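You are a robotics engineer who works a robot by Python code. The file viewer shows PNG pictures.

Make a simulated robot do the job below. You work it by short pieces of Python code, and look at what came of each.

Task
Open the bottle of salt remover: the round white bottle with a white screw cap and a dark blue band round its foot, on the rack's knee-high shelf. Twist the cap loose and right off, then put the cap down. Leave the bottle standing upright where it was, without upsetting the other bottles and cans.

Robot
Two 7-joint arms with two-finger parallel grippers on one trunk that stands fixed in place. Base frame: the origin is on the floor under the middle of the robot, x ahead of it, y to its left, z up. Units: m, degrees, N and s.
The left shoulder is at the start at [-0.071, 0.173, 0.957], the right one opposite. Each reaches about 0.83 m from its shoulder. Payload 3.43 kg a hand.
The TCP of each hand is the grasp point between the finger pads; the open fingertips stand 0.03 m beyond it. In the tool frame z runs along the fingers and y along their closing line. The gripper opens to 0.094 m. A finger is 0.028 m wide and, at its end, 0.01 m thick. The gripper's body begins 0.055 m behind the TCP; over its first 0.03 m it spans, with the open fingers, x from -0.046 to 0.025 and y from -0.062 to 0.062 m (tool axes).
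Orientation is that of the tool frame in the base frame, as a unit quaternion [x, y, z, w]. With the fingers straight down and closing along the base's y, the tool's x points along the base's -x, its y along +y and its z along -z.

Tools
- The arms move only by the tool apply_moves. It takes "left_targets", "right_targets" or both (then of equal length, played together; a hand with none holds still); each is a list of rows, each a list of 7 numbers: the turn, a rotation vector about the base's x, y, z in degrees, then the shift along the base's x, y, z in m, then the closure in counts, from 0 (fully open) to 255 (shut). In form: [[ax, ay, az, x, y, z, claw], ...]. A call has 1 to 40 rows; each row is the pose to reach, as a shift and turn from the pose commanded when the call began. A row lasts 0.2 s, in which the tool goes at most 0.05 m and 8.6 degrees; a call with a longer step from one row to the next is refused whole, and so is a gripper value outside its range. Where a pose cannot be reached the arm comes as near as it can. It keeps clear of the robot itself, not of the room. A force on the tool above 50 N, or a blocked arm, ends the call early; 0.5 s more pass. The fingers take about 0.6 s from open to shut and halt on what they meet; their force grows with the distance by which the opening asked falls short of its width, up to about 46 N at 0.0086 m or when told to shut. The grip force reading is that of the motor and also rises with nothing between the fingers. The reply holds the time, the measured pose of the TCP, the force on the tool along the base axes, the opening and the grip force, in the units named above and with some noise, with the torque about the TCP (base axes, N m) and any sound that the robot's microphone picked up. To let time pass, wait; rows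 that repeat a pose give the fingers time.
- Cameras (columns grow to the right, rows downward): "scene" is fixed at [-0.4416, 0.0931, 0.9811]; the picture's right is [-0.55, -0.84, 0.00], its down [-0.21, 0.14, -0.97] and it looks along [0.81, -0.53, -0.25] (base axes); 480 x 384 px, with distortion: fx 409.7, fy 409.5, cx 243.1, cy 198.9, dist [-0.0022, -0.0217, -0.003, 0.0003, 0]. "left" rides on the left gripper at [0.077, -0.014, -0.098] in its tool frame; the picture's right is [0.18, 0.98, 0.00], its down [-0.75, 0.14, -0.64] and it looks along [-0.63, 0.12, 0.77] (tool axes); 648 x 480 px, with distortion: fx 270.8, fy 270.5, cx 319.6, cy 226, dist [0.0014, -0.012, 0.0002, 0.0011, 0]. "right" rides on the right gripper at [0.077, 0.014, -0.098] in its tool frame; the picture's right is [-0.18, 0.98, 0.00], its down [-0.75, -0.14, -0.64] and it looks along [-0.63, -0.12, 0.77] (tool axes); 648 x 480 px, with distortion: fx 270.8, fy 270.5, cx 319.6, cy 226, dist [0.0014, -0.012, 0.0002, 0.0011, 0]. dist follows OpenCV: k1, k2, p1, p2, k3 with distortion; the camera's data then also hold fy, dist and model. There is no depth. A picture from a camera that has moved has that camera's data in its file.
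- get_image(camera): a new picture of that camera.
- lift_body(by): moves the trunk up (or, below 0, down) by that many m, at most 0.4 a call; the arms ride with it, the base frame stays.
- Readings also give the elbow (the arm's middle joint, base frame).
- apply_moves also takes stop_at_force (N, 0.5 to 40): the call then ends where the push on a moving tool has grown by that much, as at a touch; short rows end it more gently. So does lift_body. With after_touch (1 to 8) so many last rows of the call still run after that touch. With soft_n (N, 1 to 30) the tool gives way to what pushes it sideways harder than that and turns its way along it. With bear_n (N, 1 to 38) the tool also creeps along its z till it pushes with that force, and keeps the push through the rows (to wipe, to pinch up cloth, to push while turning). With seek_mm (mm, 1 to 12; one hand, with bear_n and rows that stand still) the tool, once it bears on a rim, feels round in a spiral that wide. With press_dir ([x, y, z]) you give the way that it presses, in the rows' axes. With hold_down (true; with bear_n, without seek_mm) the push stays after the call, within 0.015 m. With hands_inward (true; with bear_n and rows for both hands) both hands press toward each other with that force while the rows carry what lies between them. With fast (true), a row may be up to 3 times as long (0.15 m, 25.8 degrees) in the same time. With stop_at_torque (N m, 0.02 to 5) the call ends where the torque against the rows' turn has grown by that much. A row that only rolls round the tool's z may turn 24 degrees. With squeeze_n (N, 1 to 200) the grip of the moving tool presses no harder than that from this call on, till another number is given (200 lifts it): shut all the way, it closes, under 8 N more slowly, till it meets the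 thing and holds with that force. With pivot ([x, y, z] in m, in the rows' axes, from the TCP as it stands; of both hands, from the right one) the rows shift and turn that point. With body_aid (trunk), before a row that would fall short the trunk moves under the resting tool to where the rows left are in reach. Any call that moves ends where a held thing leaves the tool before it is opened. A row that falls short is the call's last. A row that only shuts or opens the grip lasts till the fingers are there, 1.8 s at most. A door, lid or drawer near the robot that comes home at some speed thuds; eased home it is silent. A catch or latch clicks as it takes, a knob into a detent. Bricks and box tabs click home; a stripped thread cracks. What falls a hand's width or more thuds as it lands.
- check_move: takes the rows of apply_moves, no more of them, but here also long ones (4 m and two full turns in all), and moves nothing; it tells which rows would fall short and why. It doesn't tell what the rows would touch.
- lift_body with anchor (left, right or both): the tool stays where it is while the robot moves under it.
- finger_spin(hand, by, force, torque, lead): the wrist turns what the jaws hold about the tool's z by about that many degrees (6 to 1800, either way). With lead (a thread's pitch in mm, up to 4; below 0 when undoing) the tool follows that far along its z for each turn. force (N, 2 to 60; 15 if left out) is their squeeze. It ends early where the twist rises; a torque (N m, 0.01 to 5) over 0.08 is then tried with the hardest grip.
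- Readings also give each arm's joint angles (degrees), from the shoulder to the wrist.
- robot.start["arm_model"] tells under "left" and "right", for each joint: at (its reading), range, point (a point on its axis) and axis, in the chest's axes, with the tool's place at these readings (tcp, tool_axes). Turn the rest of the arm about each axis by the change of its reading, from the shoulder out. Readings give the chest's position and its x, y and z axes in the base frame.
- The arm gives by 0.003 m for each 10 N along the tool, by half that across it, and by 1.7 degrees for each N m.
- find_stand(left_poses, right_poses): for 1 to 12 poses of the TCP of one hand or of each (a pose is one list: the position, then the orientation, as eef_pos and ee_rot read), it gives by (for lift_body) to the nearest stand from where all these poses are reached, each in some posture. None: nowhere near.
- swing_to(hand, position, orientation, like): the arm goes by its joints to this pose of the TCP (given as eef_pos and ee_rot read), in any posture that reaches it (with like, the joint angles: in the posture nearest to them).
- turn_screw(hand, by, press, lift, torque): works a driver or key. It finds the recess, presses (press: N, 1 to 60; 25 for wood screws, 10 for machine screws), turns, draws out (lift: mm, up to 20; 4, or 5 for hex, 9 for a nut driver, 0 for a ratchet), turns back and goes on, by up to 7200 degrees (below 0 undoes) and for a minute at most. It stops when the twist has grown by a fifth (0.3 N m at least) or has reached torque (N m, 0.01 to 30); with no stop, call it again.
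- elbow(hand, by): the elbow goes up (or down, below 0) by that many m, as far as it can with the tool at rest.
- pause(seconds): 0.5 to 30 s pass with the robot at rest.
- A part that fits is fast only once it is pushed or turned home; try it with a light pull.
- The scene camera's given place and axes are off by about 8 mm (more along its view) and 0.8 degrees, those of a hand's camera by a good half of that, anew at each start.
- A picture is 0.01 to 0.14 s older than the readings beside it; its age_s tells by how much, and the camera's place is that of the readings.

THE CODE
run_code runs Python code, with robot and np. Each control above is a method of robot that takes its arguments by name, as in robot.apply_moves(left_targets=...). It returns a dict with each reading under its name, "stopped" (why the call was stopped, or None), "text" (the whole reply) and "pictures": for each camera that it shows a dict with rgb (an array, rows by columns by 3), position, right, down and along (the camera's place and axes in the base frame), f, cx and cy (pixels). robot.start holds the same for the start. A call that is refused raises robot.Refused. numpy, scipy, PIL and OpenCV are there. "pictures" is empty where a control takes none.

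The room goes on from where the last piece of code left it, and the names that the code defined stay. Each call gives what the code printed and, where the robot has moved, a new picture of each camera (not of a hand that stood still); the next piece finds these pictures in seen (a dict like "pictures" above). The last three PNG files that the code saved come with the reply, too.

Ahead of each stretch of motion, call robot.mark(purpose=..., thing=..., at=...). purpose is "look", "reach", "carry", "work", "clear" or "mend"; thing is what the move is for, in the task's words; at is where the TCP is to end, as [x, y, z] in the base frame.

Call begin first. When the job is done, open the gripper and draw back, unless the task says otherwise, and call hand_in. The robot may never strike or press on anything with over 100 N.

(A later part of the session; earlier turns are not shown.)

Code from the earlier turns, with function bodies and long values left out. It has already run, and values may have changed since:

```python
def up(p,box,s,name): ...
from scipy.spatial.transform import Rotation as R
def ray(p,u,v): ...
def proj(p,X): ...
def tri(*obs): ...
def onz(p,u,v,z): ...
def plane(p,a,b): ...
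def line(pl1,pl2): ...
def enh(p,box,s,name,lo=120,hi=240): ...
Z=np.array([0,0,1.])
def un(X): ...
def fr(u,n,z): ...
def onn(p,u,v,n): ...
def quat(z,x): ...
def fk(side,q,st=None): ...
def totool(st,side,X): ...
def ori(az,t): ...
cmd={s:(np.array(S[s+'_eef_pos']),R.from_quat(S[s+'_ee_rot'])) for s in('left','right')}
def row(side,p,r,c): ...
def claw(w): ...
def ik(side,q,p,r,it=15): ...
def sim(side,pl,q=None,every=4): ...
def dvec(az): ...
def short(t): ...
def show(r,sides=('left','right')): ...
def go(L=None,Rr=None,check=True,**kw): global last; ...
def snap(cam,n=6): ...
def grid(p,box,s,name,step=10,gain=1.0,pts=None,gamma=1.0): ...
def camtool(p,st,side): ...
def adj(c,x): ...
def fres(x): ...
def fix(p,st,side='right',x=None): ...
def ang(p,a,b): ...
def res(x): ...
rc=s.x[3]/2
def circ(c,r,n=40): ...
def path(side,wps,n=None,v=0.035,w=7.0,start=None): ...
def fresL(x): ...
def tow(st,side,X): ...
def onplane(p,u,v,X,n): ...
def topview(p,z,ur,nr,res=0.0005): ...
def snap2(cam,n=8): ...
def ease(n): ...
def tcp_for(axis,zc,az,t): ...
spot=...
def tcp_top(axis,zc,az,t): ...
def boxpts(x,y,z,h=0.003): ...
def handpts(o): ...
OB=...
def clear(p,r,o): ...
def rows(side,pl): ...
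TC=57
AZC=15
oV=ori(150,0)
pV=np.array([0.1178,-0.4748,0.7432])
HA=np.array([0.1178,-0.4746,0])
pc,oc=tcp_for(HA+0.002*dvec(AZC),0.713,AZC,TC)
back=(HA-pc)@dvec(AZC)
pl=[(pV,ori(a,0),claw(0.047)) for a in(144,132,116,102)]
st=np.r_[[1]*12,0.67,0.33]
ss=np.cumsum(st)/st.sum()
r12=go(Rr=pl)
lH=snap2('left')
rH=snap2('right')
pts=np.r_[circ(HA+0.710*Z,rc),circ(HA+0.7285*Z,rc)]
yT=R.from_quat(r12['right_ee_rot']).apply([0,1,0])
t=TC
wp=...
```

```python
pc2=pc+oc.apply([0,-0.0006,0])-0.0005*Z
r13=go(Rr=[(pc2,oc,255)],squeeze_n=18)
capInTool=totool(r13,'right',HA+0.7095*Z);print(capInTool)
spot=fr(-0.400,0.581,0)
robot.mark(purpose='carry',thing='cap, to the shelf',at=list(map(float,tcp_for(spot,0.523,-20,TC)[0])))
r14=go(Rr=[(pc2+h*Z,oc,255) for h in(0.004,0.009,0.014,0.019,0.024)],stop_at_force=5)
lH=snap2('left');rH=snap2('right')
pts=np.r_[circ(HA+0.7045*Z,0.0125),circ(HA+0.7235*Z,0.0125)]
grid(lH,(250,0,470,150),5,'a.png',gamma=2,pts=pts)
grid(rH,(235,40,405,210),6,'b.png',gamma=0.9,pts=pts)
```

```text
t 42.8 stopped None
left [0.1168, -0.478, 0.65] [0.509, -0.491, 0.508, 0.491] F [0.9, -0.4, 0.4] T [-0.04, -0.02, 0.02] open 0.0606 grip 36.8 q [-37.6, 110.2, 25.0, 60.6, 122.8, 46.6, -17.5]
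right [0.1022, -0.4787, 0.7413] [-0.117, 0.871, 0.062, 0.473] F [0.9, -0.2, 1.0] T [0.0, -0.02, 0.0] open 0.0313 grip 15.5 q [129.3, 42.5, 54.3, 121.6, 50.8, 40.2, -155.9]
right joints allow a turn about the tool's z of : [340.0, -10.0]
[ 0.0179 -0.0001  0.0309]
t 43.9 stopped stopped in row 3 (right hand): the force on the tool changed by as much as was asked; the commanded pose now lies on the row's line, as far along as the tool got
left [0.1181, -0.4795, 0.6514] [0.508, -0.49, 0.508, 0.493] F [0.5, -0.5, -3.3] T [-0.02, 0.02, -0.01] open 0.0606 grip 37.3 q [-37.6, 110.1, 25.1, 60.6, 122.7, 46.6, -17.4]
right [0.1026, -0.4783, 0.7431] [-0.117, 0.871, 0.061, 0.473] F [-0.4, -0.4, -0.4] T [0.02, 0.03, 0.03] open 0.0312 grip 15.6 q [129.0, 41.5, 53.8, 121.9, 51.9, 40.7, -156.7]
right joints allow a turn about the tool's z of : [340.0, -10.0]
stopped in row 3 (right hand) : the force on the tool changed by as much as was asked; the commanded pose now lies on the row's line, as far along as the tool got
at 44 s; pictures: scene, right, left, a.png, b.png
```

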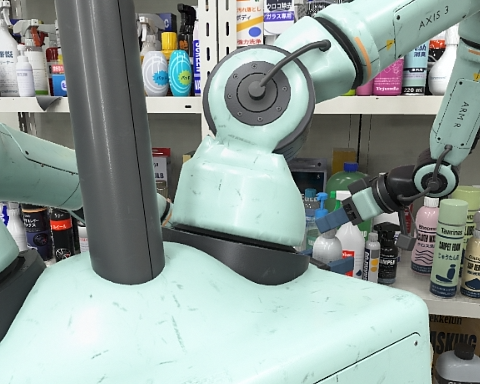

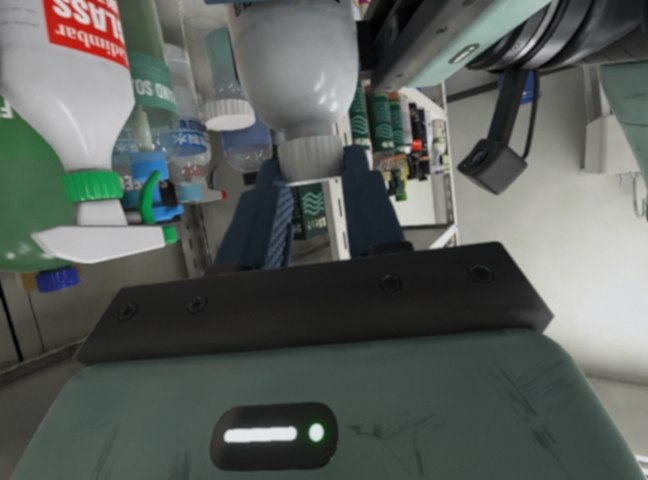

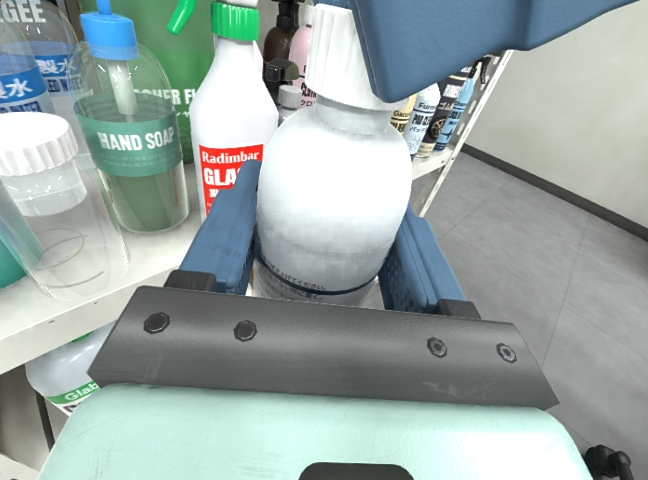

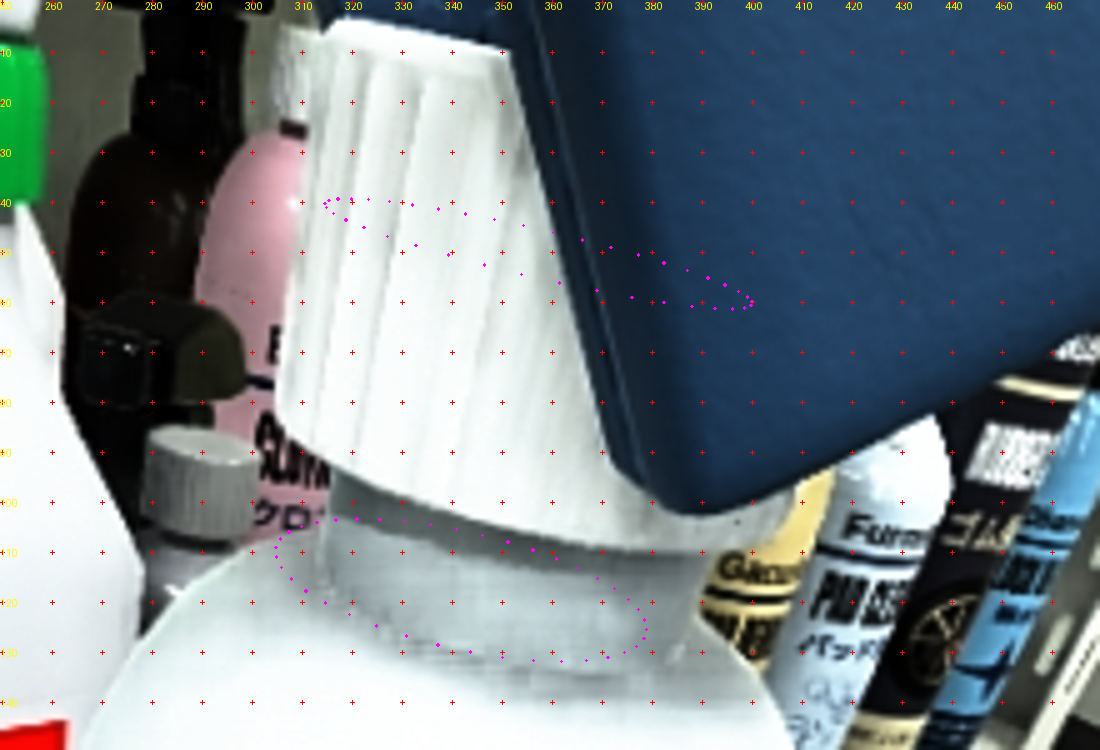

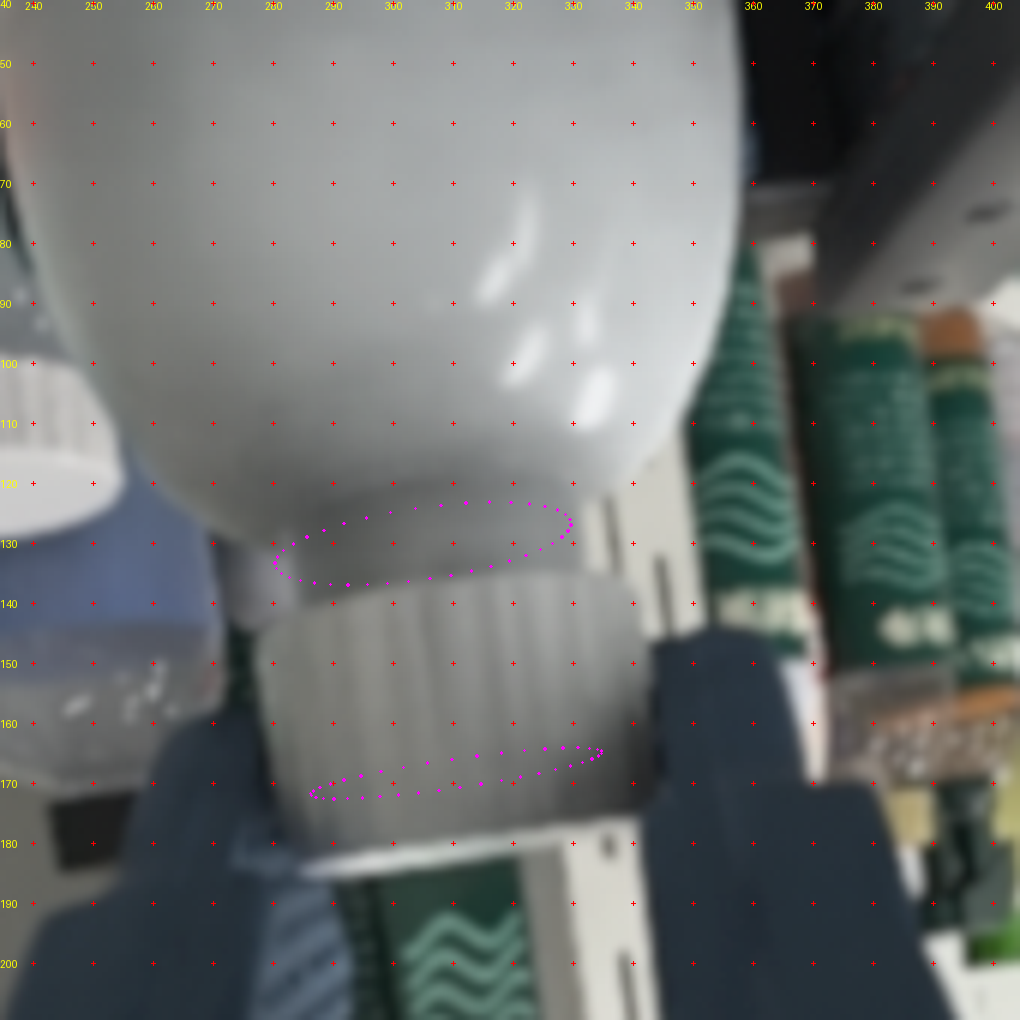

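```python
p0=np.array(r14['right_eef_pos']);cmd['right']=(p0,oc)
piv=p0+oc.apply(capInTool)
def rotabout(a,dz):
    o=ori(AZC+a,TC);return (piv-o.apply(capInTool)+dz*Z,o,255)
pl=[rotabout(a,a/35*0.0008) for a in(4,10,17,24,31,35)]
robot.mark(purpose='work',thing='cap: last twist off the neck',at=list(map(float,rotabout(35,0.022)[0])))
r15=go(Rr=pl+[rotabout(35,h) for h in(0.005,0.010,0.015,0.020,0.024)],stop_at_force=7)
lH=snap2('left');rH=snap2('right')
grid(lH,(250,0,470,150),5,'a.png',gamma=2,pts=pts)
grid(rH,(235,40,405,210),6,'b.png',gamma=0.9,pts=pts)
```

```text
t 46.5 stopped None
left [0.1181, -0.4795, 0.6516] [0.508, -0.49, 0.508, 0.493] F [0.0, 0.0, -3.5] T [-0.06, -0.01, 0.0] open 0.0606 grip 36.9 q [-37.6, 110.1, 25.1, 60.7, 122.7, 46.6, -17.4]
right [0.1083, -0.4865, 0.766] [-0.371, 0.796, 0.202, 0.433] F [-1.0, 0.0, -0.2] T [0.01, -0.04, -0.04] open 0.0312 grip 15.6 q [111.2, 39.2, 44.7, 99.0, 23.1, 68.8, -144.1]
right joints allow a turn about the tool's z of : [340.0, -100.0]
at 46 s; pictures: scene, right, left, a.png, b.png
```

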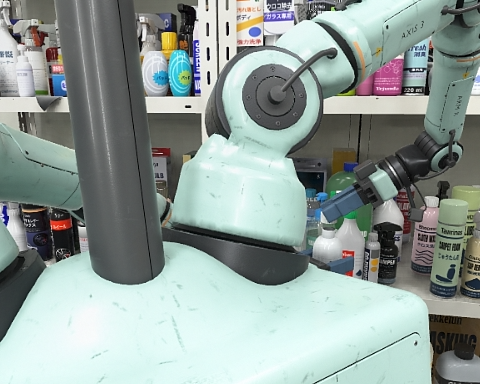

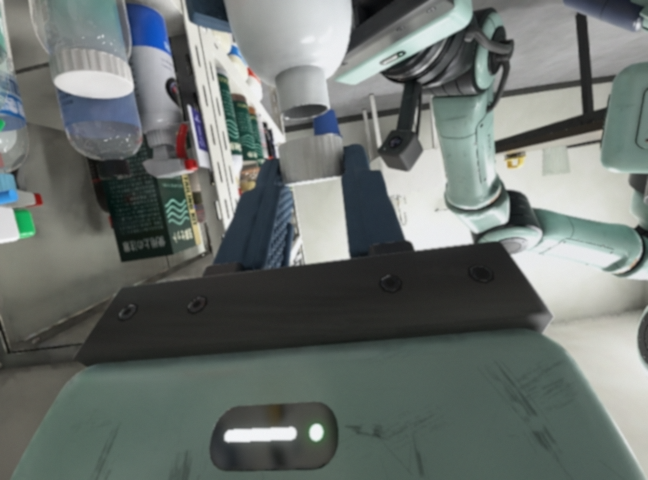

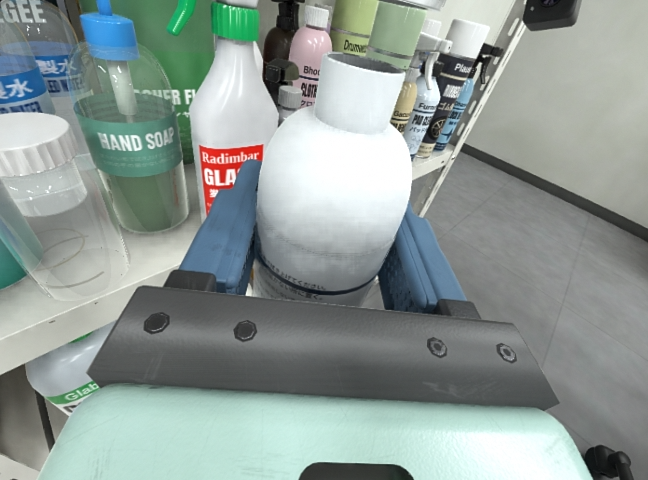

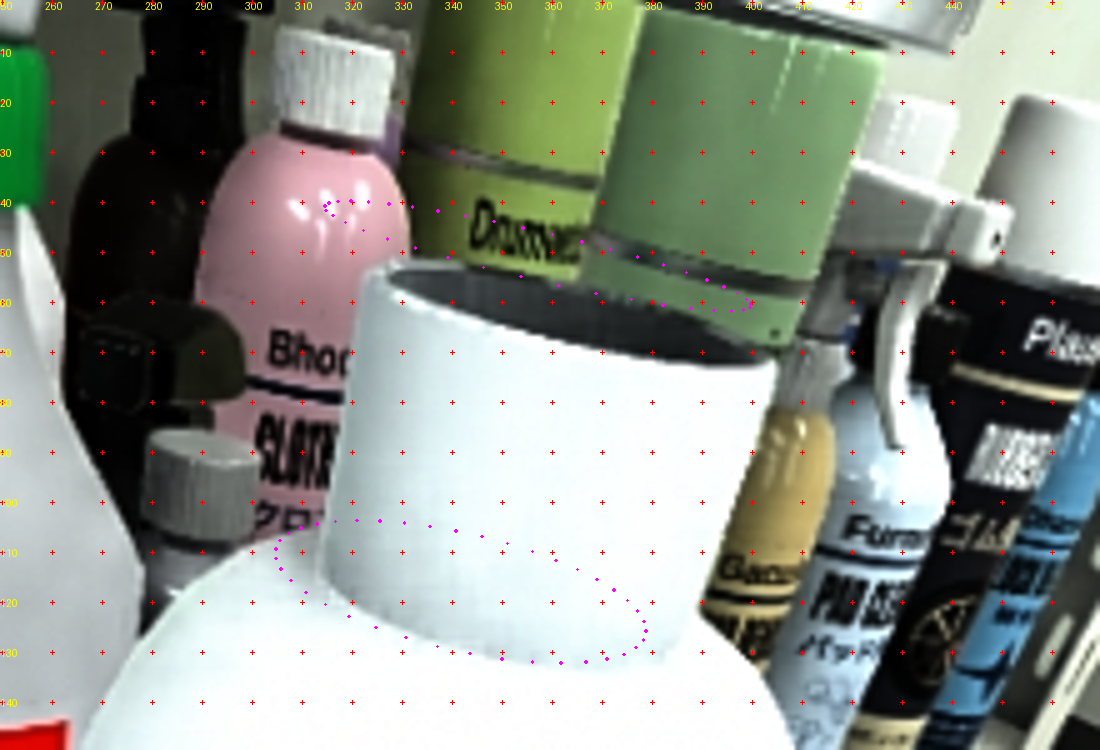

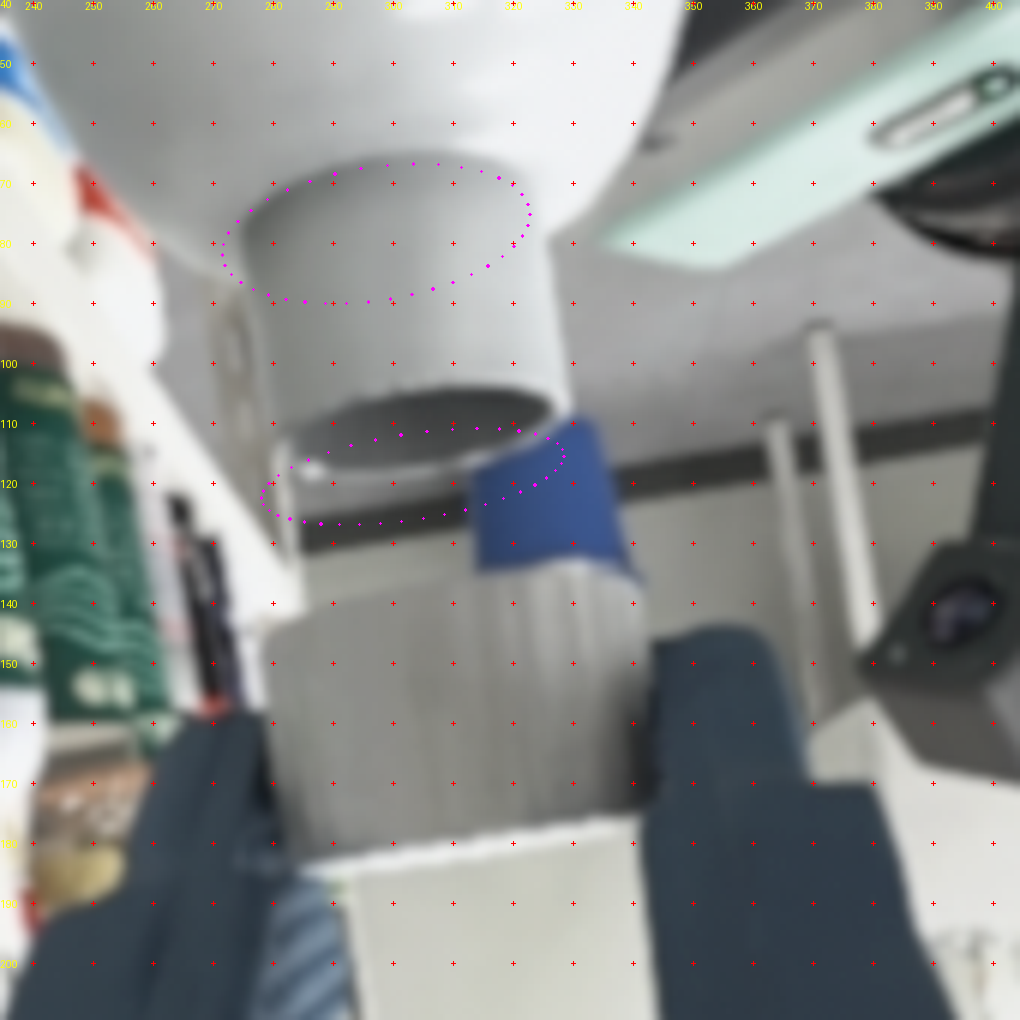

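```python
def capto(u,n,z,az,c=255):
    o=ori(az,TC);return (fr(u,n,z)-o.apply(capInTool),o,c)
OB['held']=(-0.247,0.423,0.031,0.722);OB['Lfing']=(-0.247,0.423,0.065,0.67)
pl=path('right',[capto(-0.32,0.435,0.732,28),capto(-0.405,0.50,0.62,-8),capto(-0.417,0.545,0.545,-20)],v=0.035,w=7)
for p,o,c in pl: print(un(p+o.apply(capInTool)),clear(p,o,0.031))
r16=go(Rr=pl)
rI=snap2('right');sI=snap2('scene')
def ring(k,z): u,n,rr,zt=OB[k];return circ(fr(u,n,z),rr)
edge=np.array([fr(u,0.557,0.52) for u in np.arange(-0.6,-0.2,0.005)])
pts=np.r_[circ(spot+0.52*Z,rc),ring('small',0.52),ring('black',0.52),ring('green',0.52),edge]
grid(rI,(100,20,500,280),3,'a.png',gamma=0.9,pts=pts,step=20)
```

```text
[-0.2552  0.4225  0.7353] {'small': 130.8, 'glass': 75.8, 'black': 160.8, 'green': 147.4, 'sap': 199.2, 'held': 17.0, 'Lfing': 69.0}
[-0.2716  0.4246  0.7349] {'small': 131.3, 'glass': 86.9, 'black': 163.1, 'green': 137.3, 'sap': 186.2, 'held': 16.6, 'Lfing': 68.6}
[-0.2949  0.4288  0.7339] {'small': 132.0, 'glass': 96.6, 'black': 167.9, 'green': 128.6, 'sap': 170.3, 'held': 21.2, 'Lfing': 67.6}
[-0.316   0.4339  0.7324] {'small': 122.1, 'glass': 92.8, 'black': 172.0, 'green': 125.2, 'sap': 161.3, 'held': 34.1, 'Lfing': 66.1}
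[-0.3353  0.4405  0.7267] {'small': 111.7, 'glass': 89.2, 'black': 166.2, 'green': 119.8, 'sap': 156.2, 'held': 44.1, 'Lfing': 61.7}
[-0.3549  0.4507  0.7105] {'small': 96.6, 'glass': 87.9, 'black': 149.2, 'green': 113.1, 'sap': 147.8, 'held': 53.2, 'Lfing': 53.1}
[-0.3733  0.4636  0.6871] {'small': 81.4, 'glass': 89.5, 'black': 128.9, 'green': 104.7, 'sap': 139.1, 'held': 70.8, 'Lfing': 51.3}
[-0.3892  0.4781  0.6598] {'small': 66.3, 'glass': 93.4, 'black': 109.9, 'green': 88.8, 'sap': 127.7, 'held': 90.8, 'Lfing': 59.3}
[-0.4012  0.4931  0.632 ] {'small': 61.9, 'glass': 91.1, 'black': 97.3, 'green': 74.3, 'sap': 115.5, 'held': 101.1, 'Lfing': 74.1}
[-0.4085  0.5083  0.6057] {'small': 54.2, 'glass': 82.1, 'black': 86.0, 'green': 63.5, 'sap': 106.5, 'held': 102.5, 'Lfing': 76.1}
[-0.414   0.5258  0.5765] {'small': 41.0, 'glass': 73.3, 'black': 73.3, 'green': 50.6, 'sap': 96.0, 'held': 106.9, 'Lfing': 73.3}
[-0.4164  0.5385  0.5557] {'small': 32.6, 'glass': 67.8, 'black': 64.4, 'green': 41.8, 'sap': 89.4, 'held': 106.9, 'Lfing': 73.2}
[-0.417  0.545  0.545] {'small': 29.0, 'glass': 65.2, 'black': 59.3, 'green': 37.6, 'sap': 86.4, 'held': 107.1, 'Lfing': 73.1}
t 49.5 stopped None
left [0.1182, -0.4795, 0.6517] [0.508, -0.491, 0.508, 0.492] F [-0.4, -0.1, -3.2] T [0.06, 0.0, -0.02] open 0.0606 grip 36.6 q [-37.6, 110.1, 25.1, 60.6, 122.7, 46.6, -17.4]
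right [0.0671, -0.6743, 0.5758] [0.154, 0.864, -0.083, 0.472] F [-0.6, 0.6, 0.3] T [-0.02, 0.0, -0.03] open 0.0312 grip 16.4 q [115.0, 73.9, 46.3, 81.0, 66.0, 31.1, -155.2]
right joints allow a turn about the tool's z of : [330.0, -110.0]
at 50 s; pictures: scene, right, a.png
```

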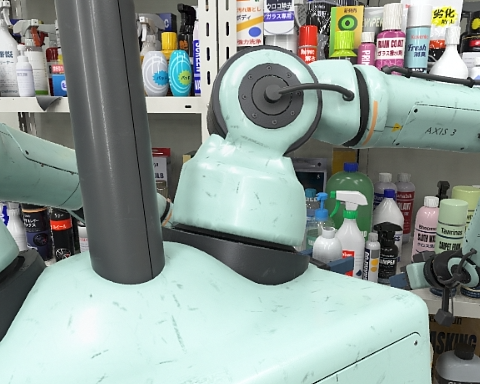

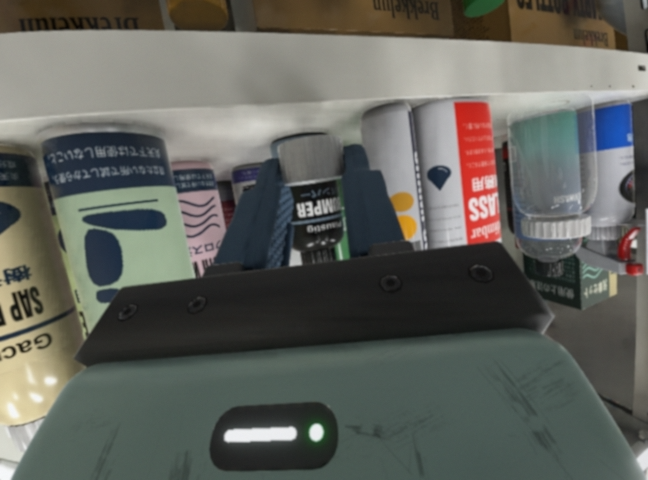

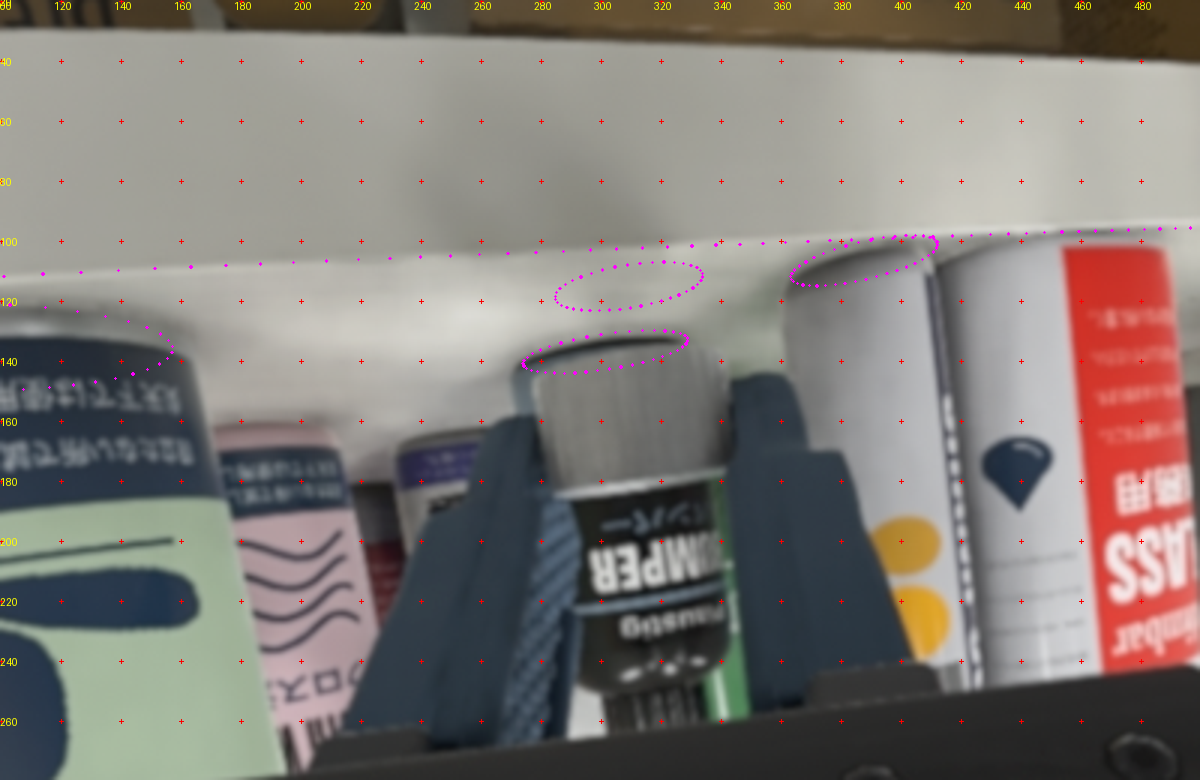

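```python
OB['green']=(-0.519,0.598,0.031,0.742)
uC,nC=-0.3985,0.580
pl=[capto(-0.415,0.549,0.543,-20),capto(-0.411,0.557,0.539,-20),capto(-0.406,0.566,0.535,-20),capto(-0.402,0.574,0.531,-20),capto(-0.3995,0.578,0.528,-20)]+[capto(uC,nC,z,-20) for z in(0.5255,0.5235,0.522,0.5205,0.519,0.5175,0.516,0.5145)]
print(clear(*capto(uC,nC,0.52,-20)[:2],0.037))
r17=go(Rr=pl,stop_at_force=2.5)
print(un(tow(r17,'right',capInTool)))
rI=snap2('right')
grid(rI,(220,90,420,230),6,'a.png',gamma=0.9,pts=pts)
```

```text
{'small': 4.5, 'glass': 35.5, 'black': 19.8, 'green': 21.4, 'sap': 81.0, 'held': 103.5, 'Lfing': 69.5}
t 53.0 stopped stopped in row 11 (right hand): the force on the tool changed by as much as was asked; the commanded pose now lies on the row's line, as far along as the tool got
left [0.1181, -0.4794, 0.6511] [0.508, -0.49, 0.508, 0.493] F [0.2, 0.3, -3.4] T [-0.02, -0.02, 0.03] open 0.0606 grip 36.8 q [-37.6, 110.2, 25.0, 60.5, 122.7, 46.7, -17.3]
right [0.104, -0.6868, 0.5521] [0.154, 0.864, -0.083, 0.472] F [-0.1, -0.6, 1.0] T [0.0, 0.01, 0.0] open 0.0312 grip 15.9 q [107.6, 77.5, 45.6, 72.5, 65.4, 30.0, -152.3]
right joints allow a turn about the tool's z of : [330.0, -100.0]
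stopped in row 11 (right hand) : the force on the tool changed by as much as was asked; the commanded pose now lies on the row's line, as far along as the tool got
[-0.3985  0.5787  0.5204]
at 53 s; pictures: scene, right, a.png
```

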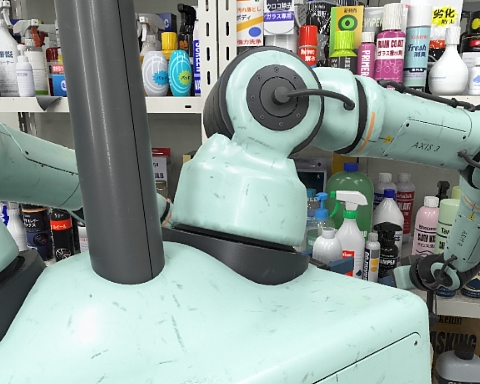

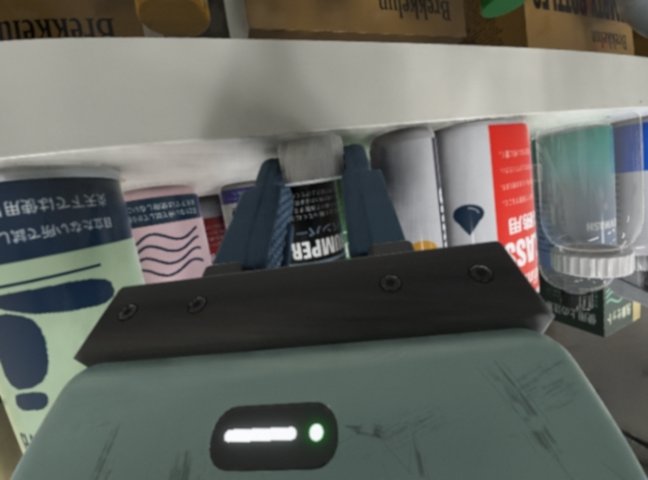

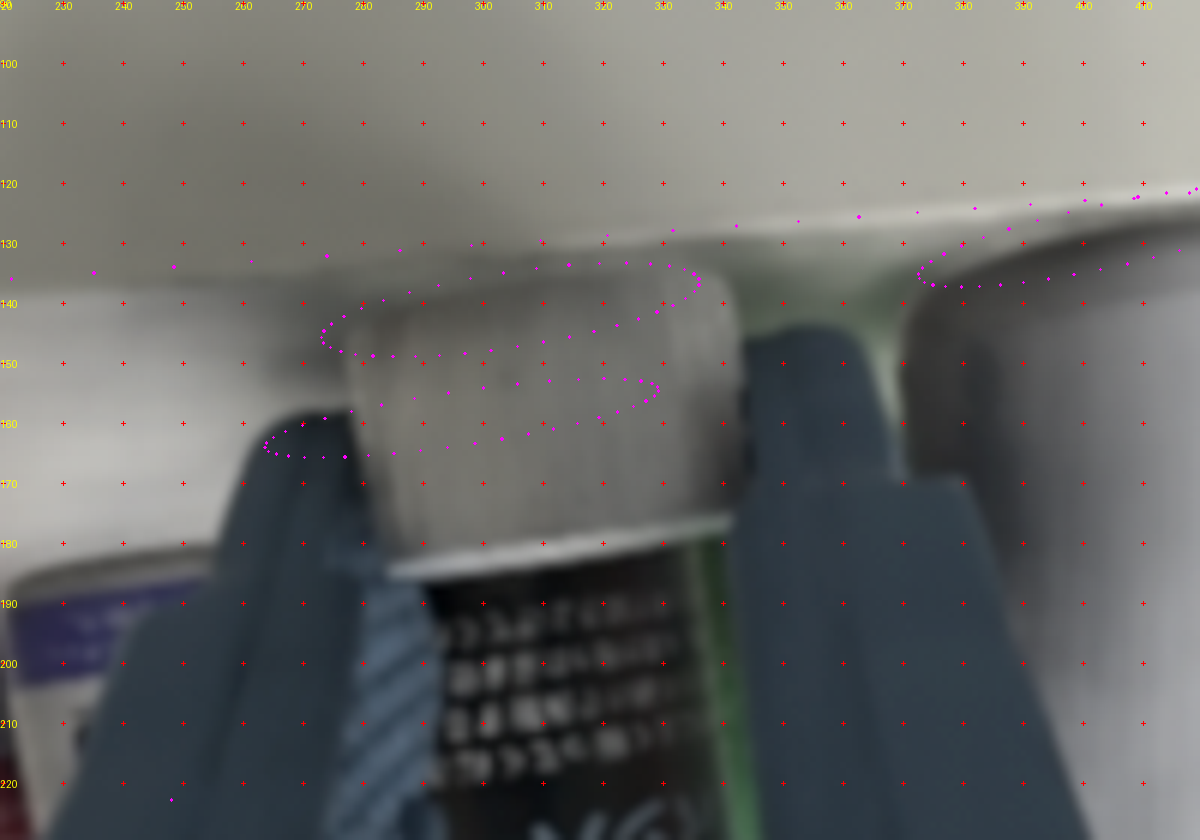

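```python
p0,o0=cmd['right'];o0=ori(-20,TC);cmd['right']=(p0,o0)
dd=dvec(-20)
pb=p0-0.035*dd+0.035*Z
robot.mark(purpose='clear',thing='cap',at=list(map(float,pb)))
cw=claw(0.037)
r18=go(Rr=[(p0,o0,cw)]+[(p0+(pb-p0)*s,o0,cw) for s in(0.12,0.38,0.72,1.0)])
rJ=snap2('right')
pts=np.r_[circ(fr(-0.3985,0.5787,0.52),rc),circ(fr(-0.3985,0.5787,0.5385),rc),circ(fr(-0.4505,0.591,0.52),0.030),ring('green',0.52),edge]
grid(rJ,(80,20,440,220),3,'a.png',gamma=0.9,pts=pts,step=20)
```

```text
t 54.8 stopped None
left [0.118, -0.4794, 0.651] [0.509, -0.49, 0.508, 0.493] F [-0.2, -0.4, -3.9] T [-0.02, -0.01, 0.02] open 0.0606 grip 36.8 q [-37.6, 110.2, 25.0, 60.5, 122.7, 46.7, -17.3]
right [0.072, -0.6761, 0.5884] [0.154, 0.864, -0.083, 0.472] F [-0.4, -0.1, 0.3] T [0.01, 0.0, 0.0] open 0.0366 grip 0.1 q [115.4, 72.4, 47.4, 82.5, 66.1, 30.0, -154.7]
right joints allow a turn about the tool's z of : [330.0, -110.0]
at 55 s; pictures: scene, right, left, a.png
```

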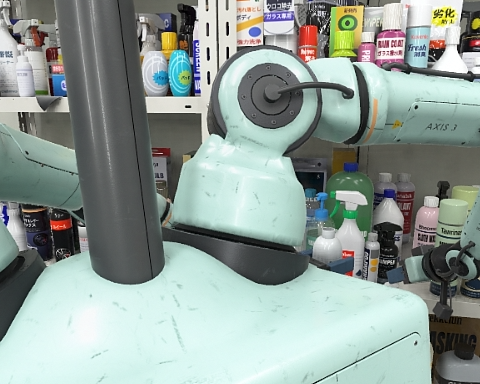

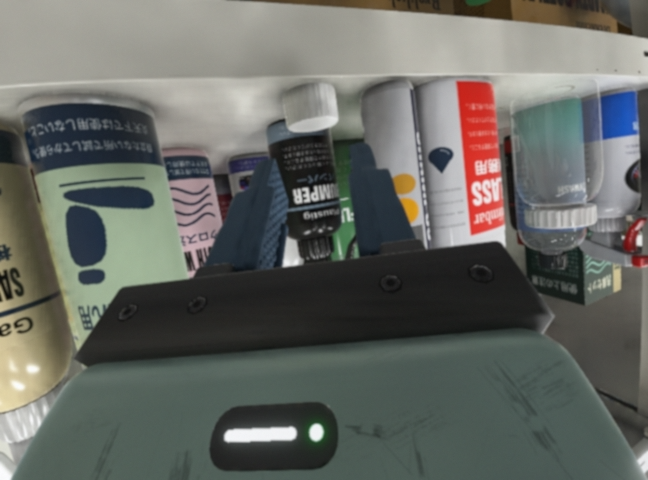

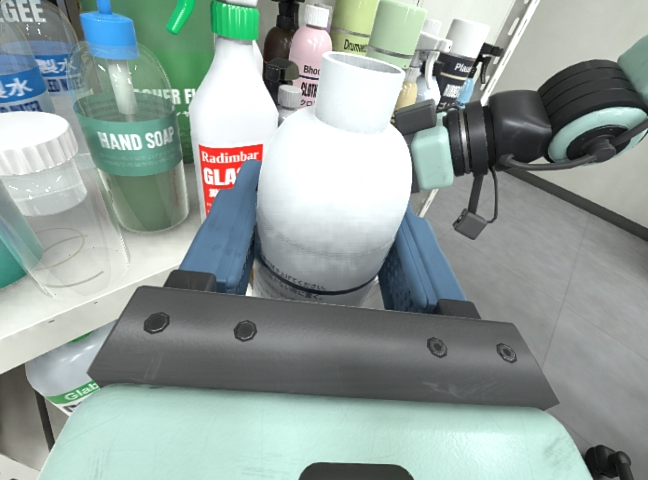

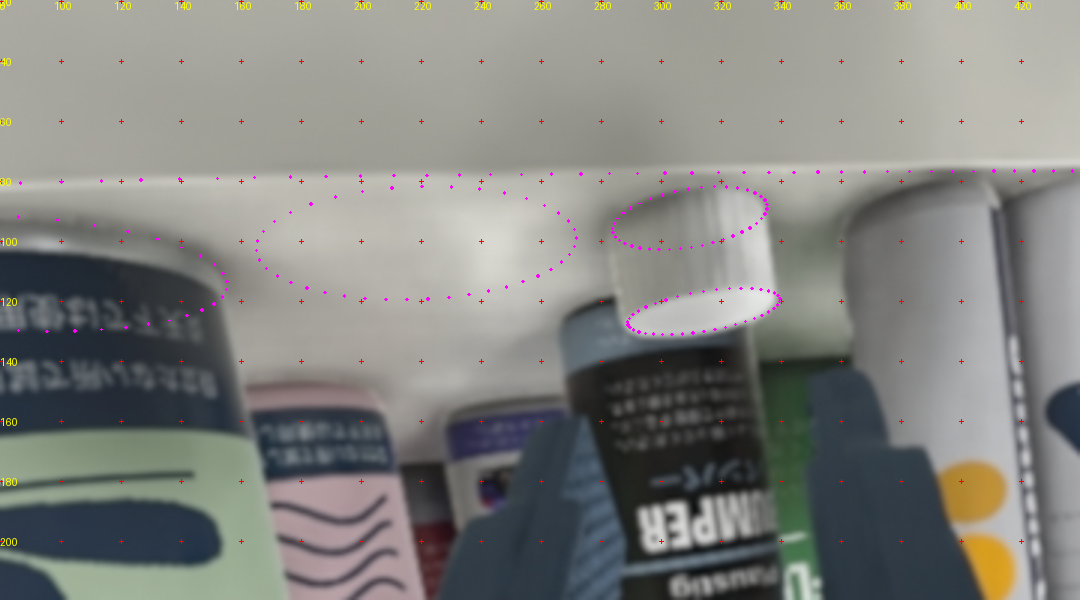

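```python
nk=tri((lH,363,62.5),(rH,305.3,111.3));print(nk)
NA=np.array([nk[0][0],nk[0][1],0])*0.5+0.5*np.array([0.1185,-0.4757,0]);print(NA)
pn,on=tcp_for(NA,0.7053,10,45)
cw=claw(0.040)
pl=path('right',[(*tcp_for(fr(-0.39,0.485,0),0.645,-5,52),cw),(*tcp_for(NA-0.055*dvec(10)-0.01*np.array([0,1,0]),0.718,8,46),cw),(*tcp_for(NA-0.028*dvec(10),0.716,10,45),cw)],v=0.032)
for p,o,c in pl: print(un(p),clear(p,o,0.04))
robot.mark(purpose='reach',thing='neck of the open salt remover bottle',at=list(map(float,pn)))
r19=go(Rr=pl)
lK=snap2('left');rK=snap2('right')
pts=np.r_[circ(NA+0.7045*Z,0.0123),circ(NA+0.7205*Z,0.0123)]
grid(lK,(250,0,470,150),5,'a.png',gamma=2,pts=pts)
grid(rK,(235,60,405,230),6,'b.png',gamma=0.9,pts=pts)
```

```text
(array([ 0.1152, -0.4751,  0.7206]), [0.0002, 0.0002])
[ 0.1168 -0.4754  0.    ]
[-0.4203  0.5269  0.5968] {'small': 26.5, 'glass': 61.0, 'black': 60.5, 'green': 39.1, 'sap': 89.8, 'held': 103.9, 'Lfing': 71.4}
[-0.4181  0.5157  0.6156] {'small': 35.1, 'glass': 66.1, 'black': 68.0, 'green': 46.8, 'sap': 95.9, 'held': 102.0, 'Lfing': 71.0}
[-0.412   0.4986  0.6419] {'small': 48.6, 'glass': 74.9, 'black': 80.0, 'green': 60.4, 'sap': 107.6, 'held': 95.3, 'Lfing': 70.8}
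[-0.4038  0.4813  0.6653] {'small': 57.6, 'glass': 85.5, 'black': 93.9, 'green': 75.8, 'sap': 121.7, 'held': 88.4, 'Lfing': 62.3}
[-0.3937  0.4627  0.6862] {'small': 65.3, 'glass': 93.7, 'black': 111.2, 'green': 95.6, 'sap': 140.9, 'held': 80.2, 'Lfing': 46.9}
[-0.3783  0.4394  0.7081] {'small': 84.3, 'glass': 99.4, 'black': 136.2, 'green': 125.3, 'sap': 167.8, 'held': 57.9, 'Lfing': 34.6}
[-0.3583  0.4161  0.7283] {'small': 110.0, 'glass': 108.2, 'black': 165.5, 'green': 156.5, 'sap': 196.8, 'held': 36.8, 'Lfing': 33.5}
[-0.3354  0.3982  0.7431] {'small': 133.3, 'glass': 117.4, 'black': 191.9, 'green': 182.9, 'sap': 221.6, 'held': 24.6, 'Lfing': 42.9}
[-0.3109  0.3908  0.7489] {'small': 145.8, 'glass': 121.3, 'black': 208.6, 'green': 197.2, 'sap': 238.4, 'held': 17.7, 'Lfing': 48.0}
[-0.2917  0.3953  0.7483] {'small': 146.1, 'glass': 117.3, 'black': 211.8, 'green': 200.3, 'sap': 245.8, 'held': 6.9, 'Lfing': 47.3}
[-0.2811  0.3996  0.7471] {'small': 145.5, 'glass': 114.4, 'black': 212.1, 'green': 201.2, 'sap': 248.9, 'held': 0.6, 'Lfing': 46.0}
t 57.5 stopped None
left [0.118, -0.4794, 0.651] [0.508, -0.491, 0.508, 0.493] F [-0.4, 0.6, -4.1] T [-0.01, -0.01, -0.01] open 0.0606 grip 36.5 q [-37.6, 110.2, 25.0, 60.5, 122.6, 46.7, -17.3]
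right [0.0779, -0.4815, 0.7467] [-0.081, 0.92, 0.034, 0.383] F [0.1, 0.8, 0.6] T [0.0, 0.06, -0.03] open 0.0396 grip 0.0 q [113.8, 23.8, 31.0, 127.3, 68.4, 45.2, -163.4]
right joints allow a turn about the tool's z of : [340.0, -10.0]
at 58 s; pictures: scene, right, a.png, b.png
```

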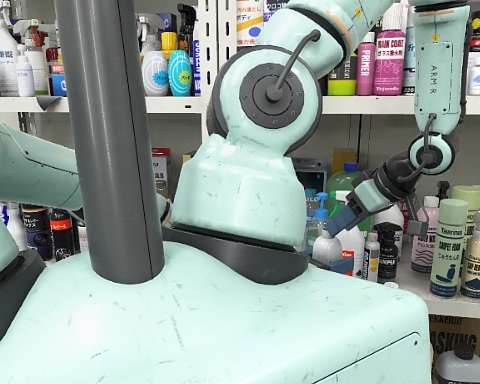

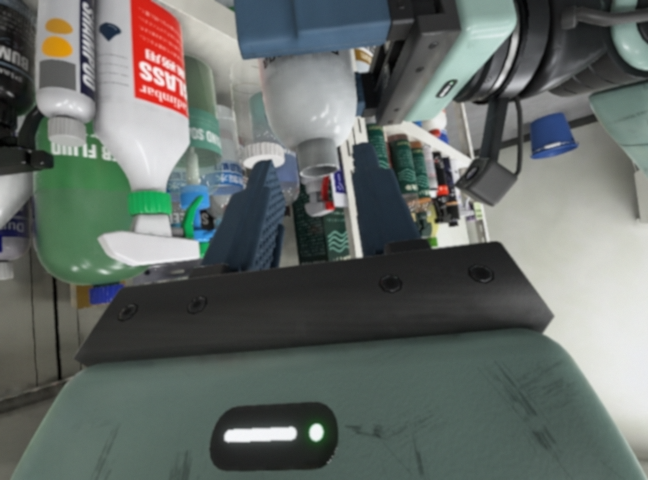

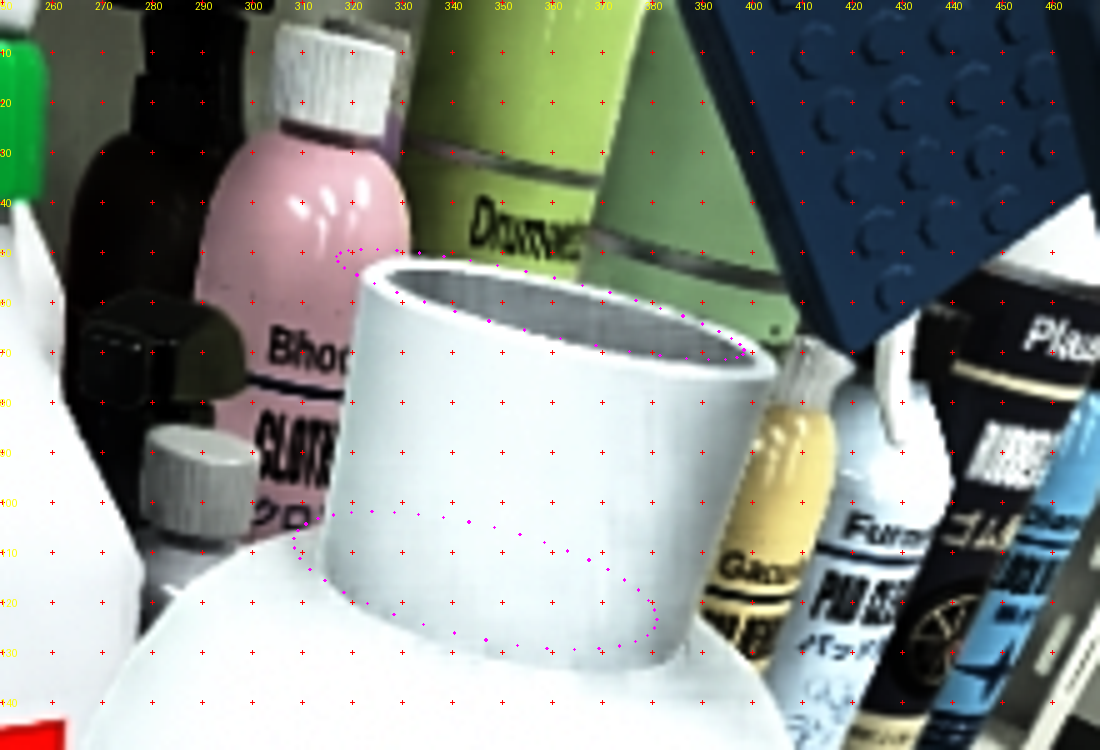

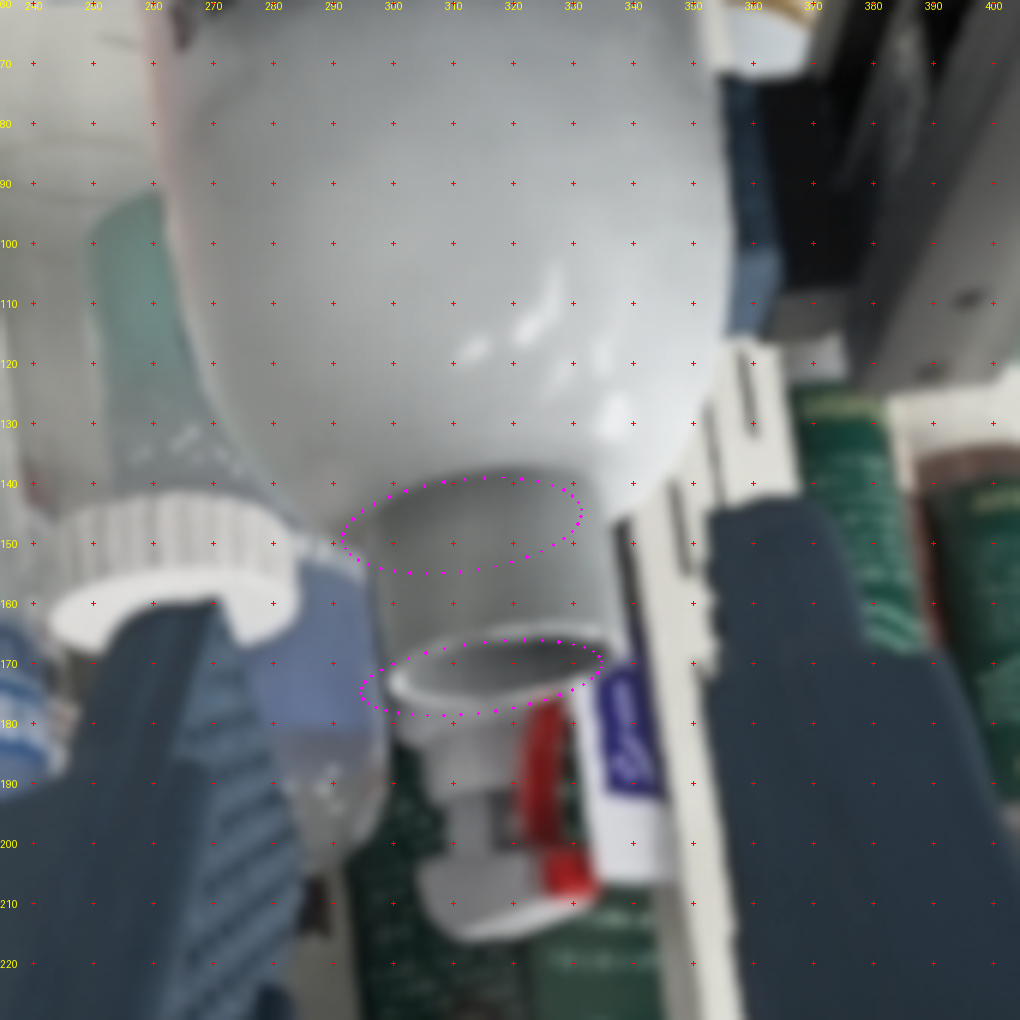

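```python
nk=tri((lK,362.5,62.7),(rK,318.7,170.5));print(nk)
NA=np.array([nk[0][0],nk[0][1],0]);zt=nk[0][2];zb=zt-0.0158
pn,on=tcp_for(NA,zb+0.001,10,45)
r20=go(Rr=path('right',[(pn,on,cw)],v=0.015),stop_at_force=4)
lK=snap2('left');rK=snap2('right')
pts=np.r_[circ(NA+zb*Z,0.012),circ(NA+zt*Z,0.012)]
grid(lK,(250,0,470,170),5,'a.png',gamma=2,pts=pts)
grid(rK,(235,60,405,230),6,'b.png',gamma=0.9,pts=pts)
print(pn,totool(r20,'right',NA+zb*Z))
```

```text
(array([ 0.1155, -0.473 ,  0.72  ]), [0.0003, 0.0003])
t 59.3 stopped None
left [0.1181, -0.4794, 0.6511] [0.509, -0.49, 0.509, 0.492] F [-0.3, 1.0, -4.5] T [0.02, 0.03, 0.0] open 0.0606 grip 36.7 q [-37.6, 110.2, 25.0, 60.5, 122.6, 46.7, -17.3]
right [0.1061, -0.4741, 0.7363] [-0.081, 0.92, 0.034, 0.383] F [-0.2, -0.6, -0.1] T [0.01, 0.03, 0.02] open 0.0396 grip 0.1 q [110.6, 25.5, 33.0, 127.8, 73.0, 40.8, -165.2]
right joints allow a turn about the tool's z of : [340.0, -20.0]
[ 0.1043 -0.475   0.7363] [ 0.0161 -0.0006  0.0293]
at 59 s; pictures: scene, right, a.png, b.png
```

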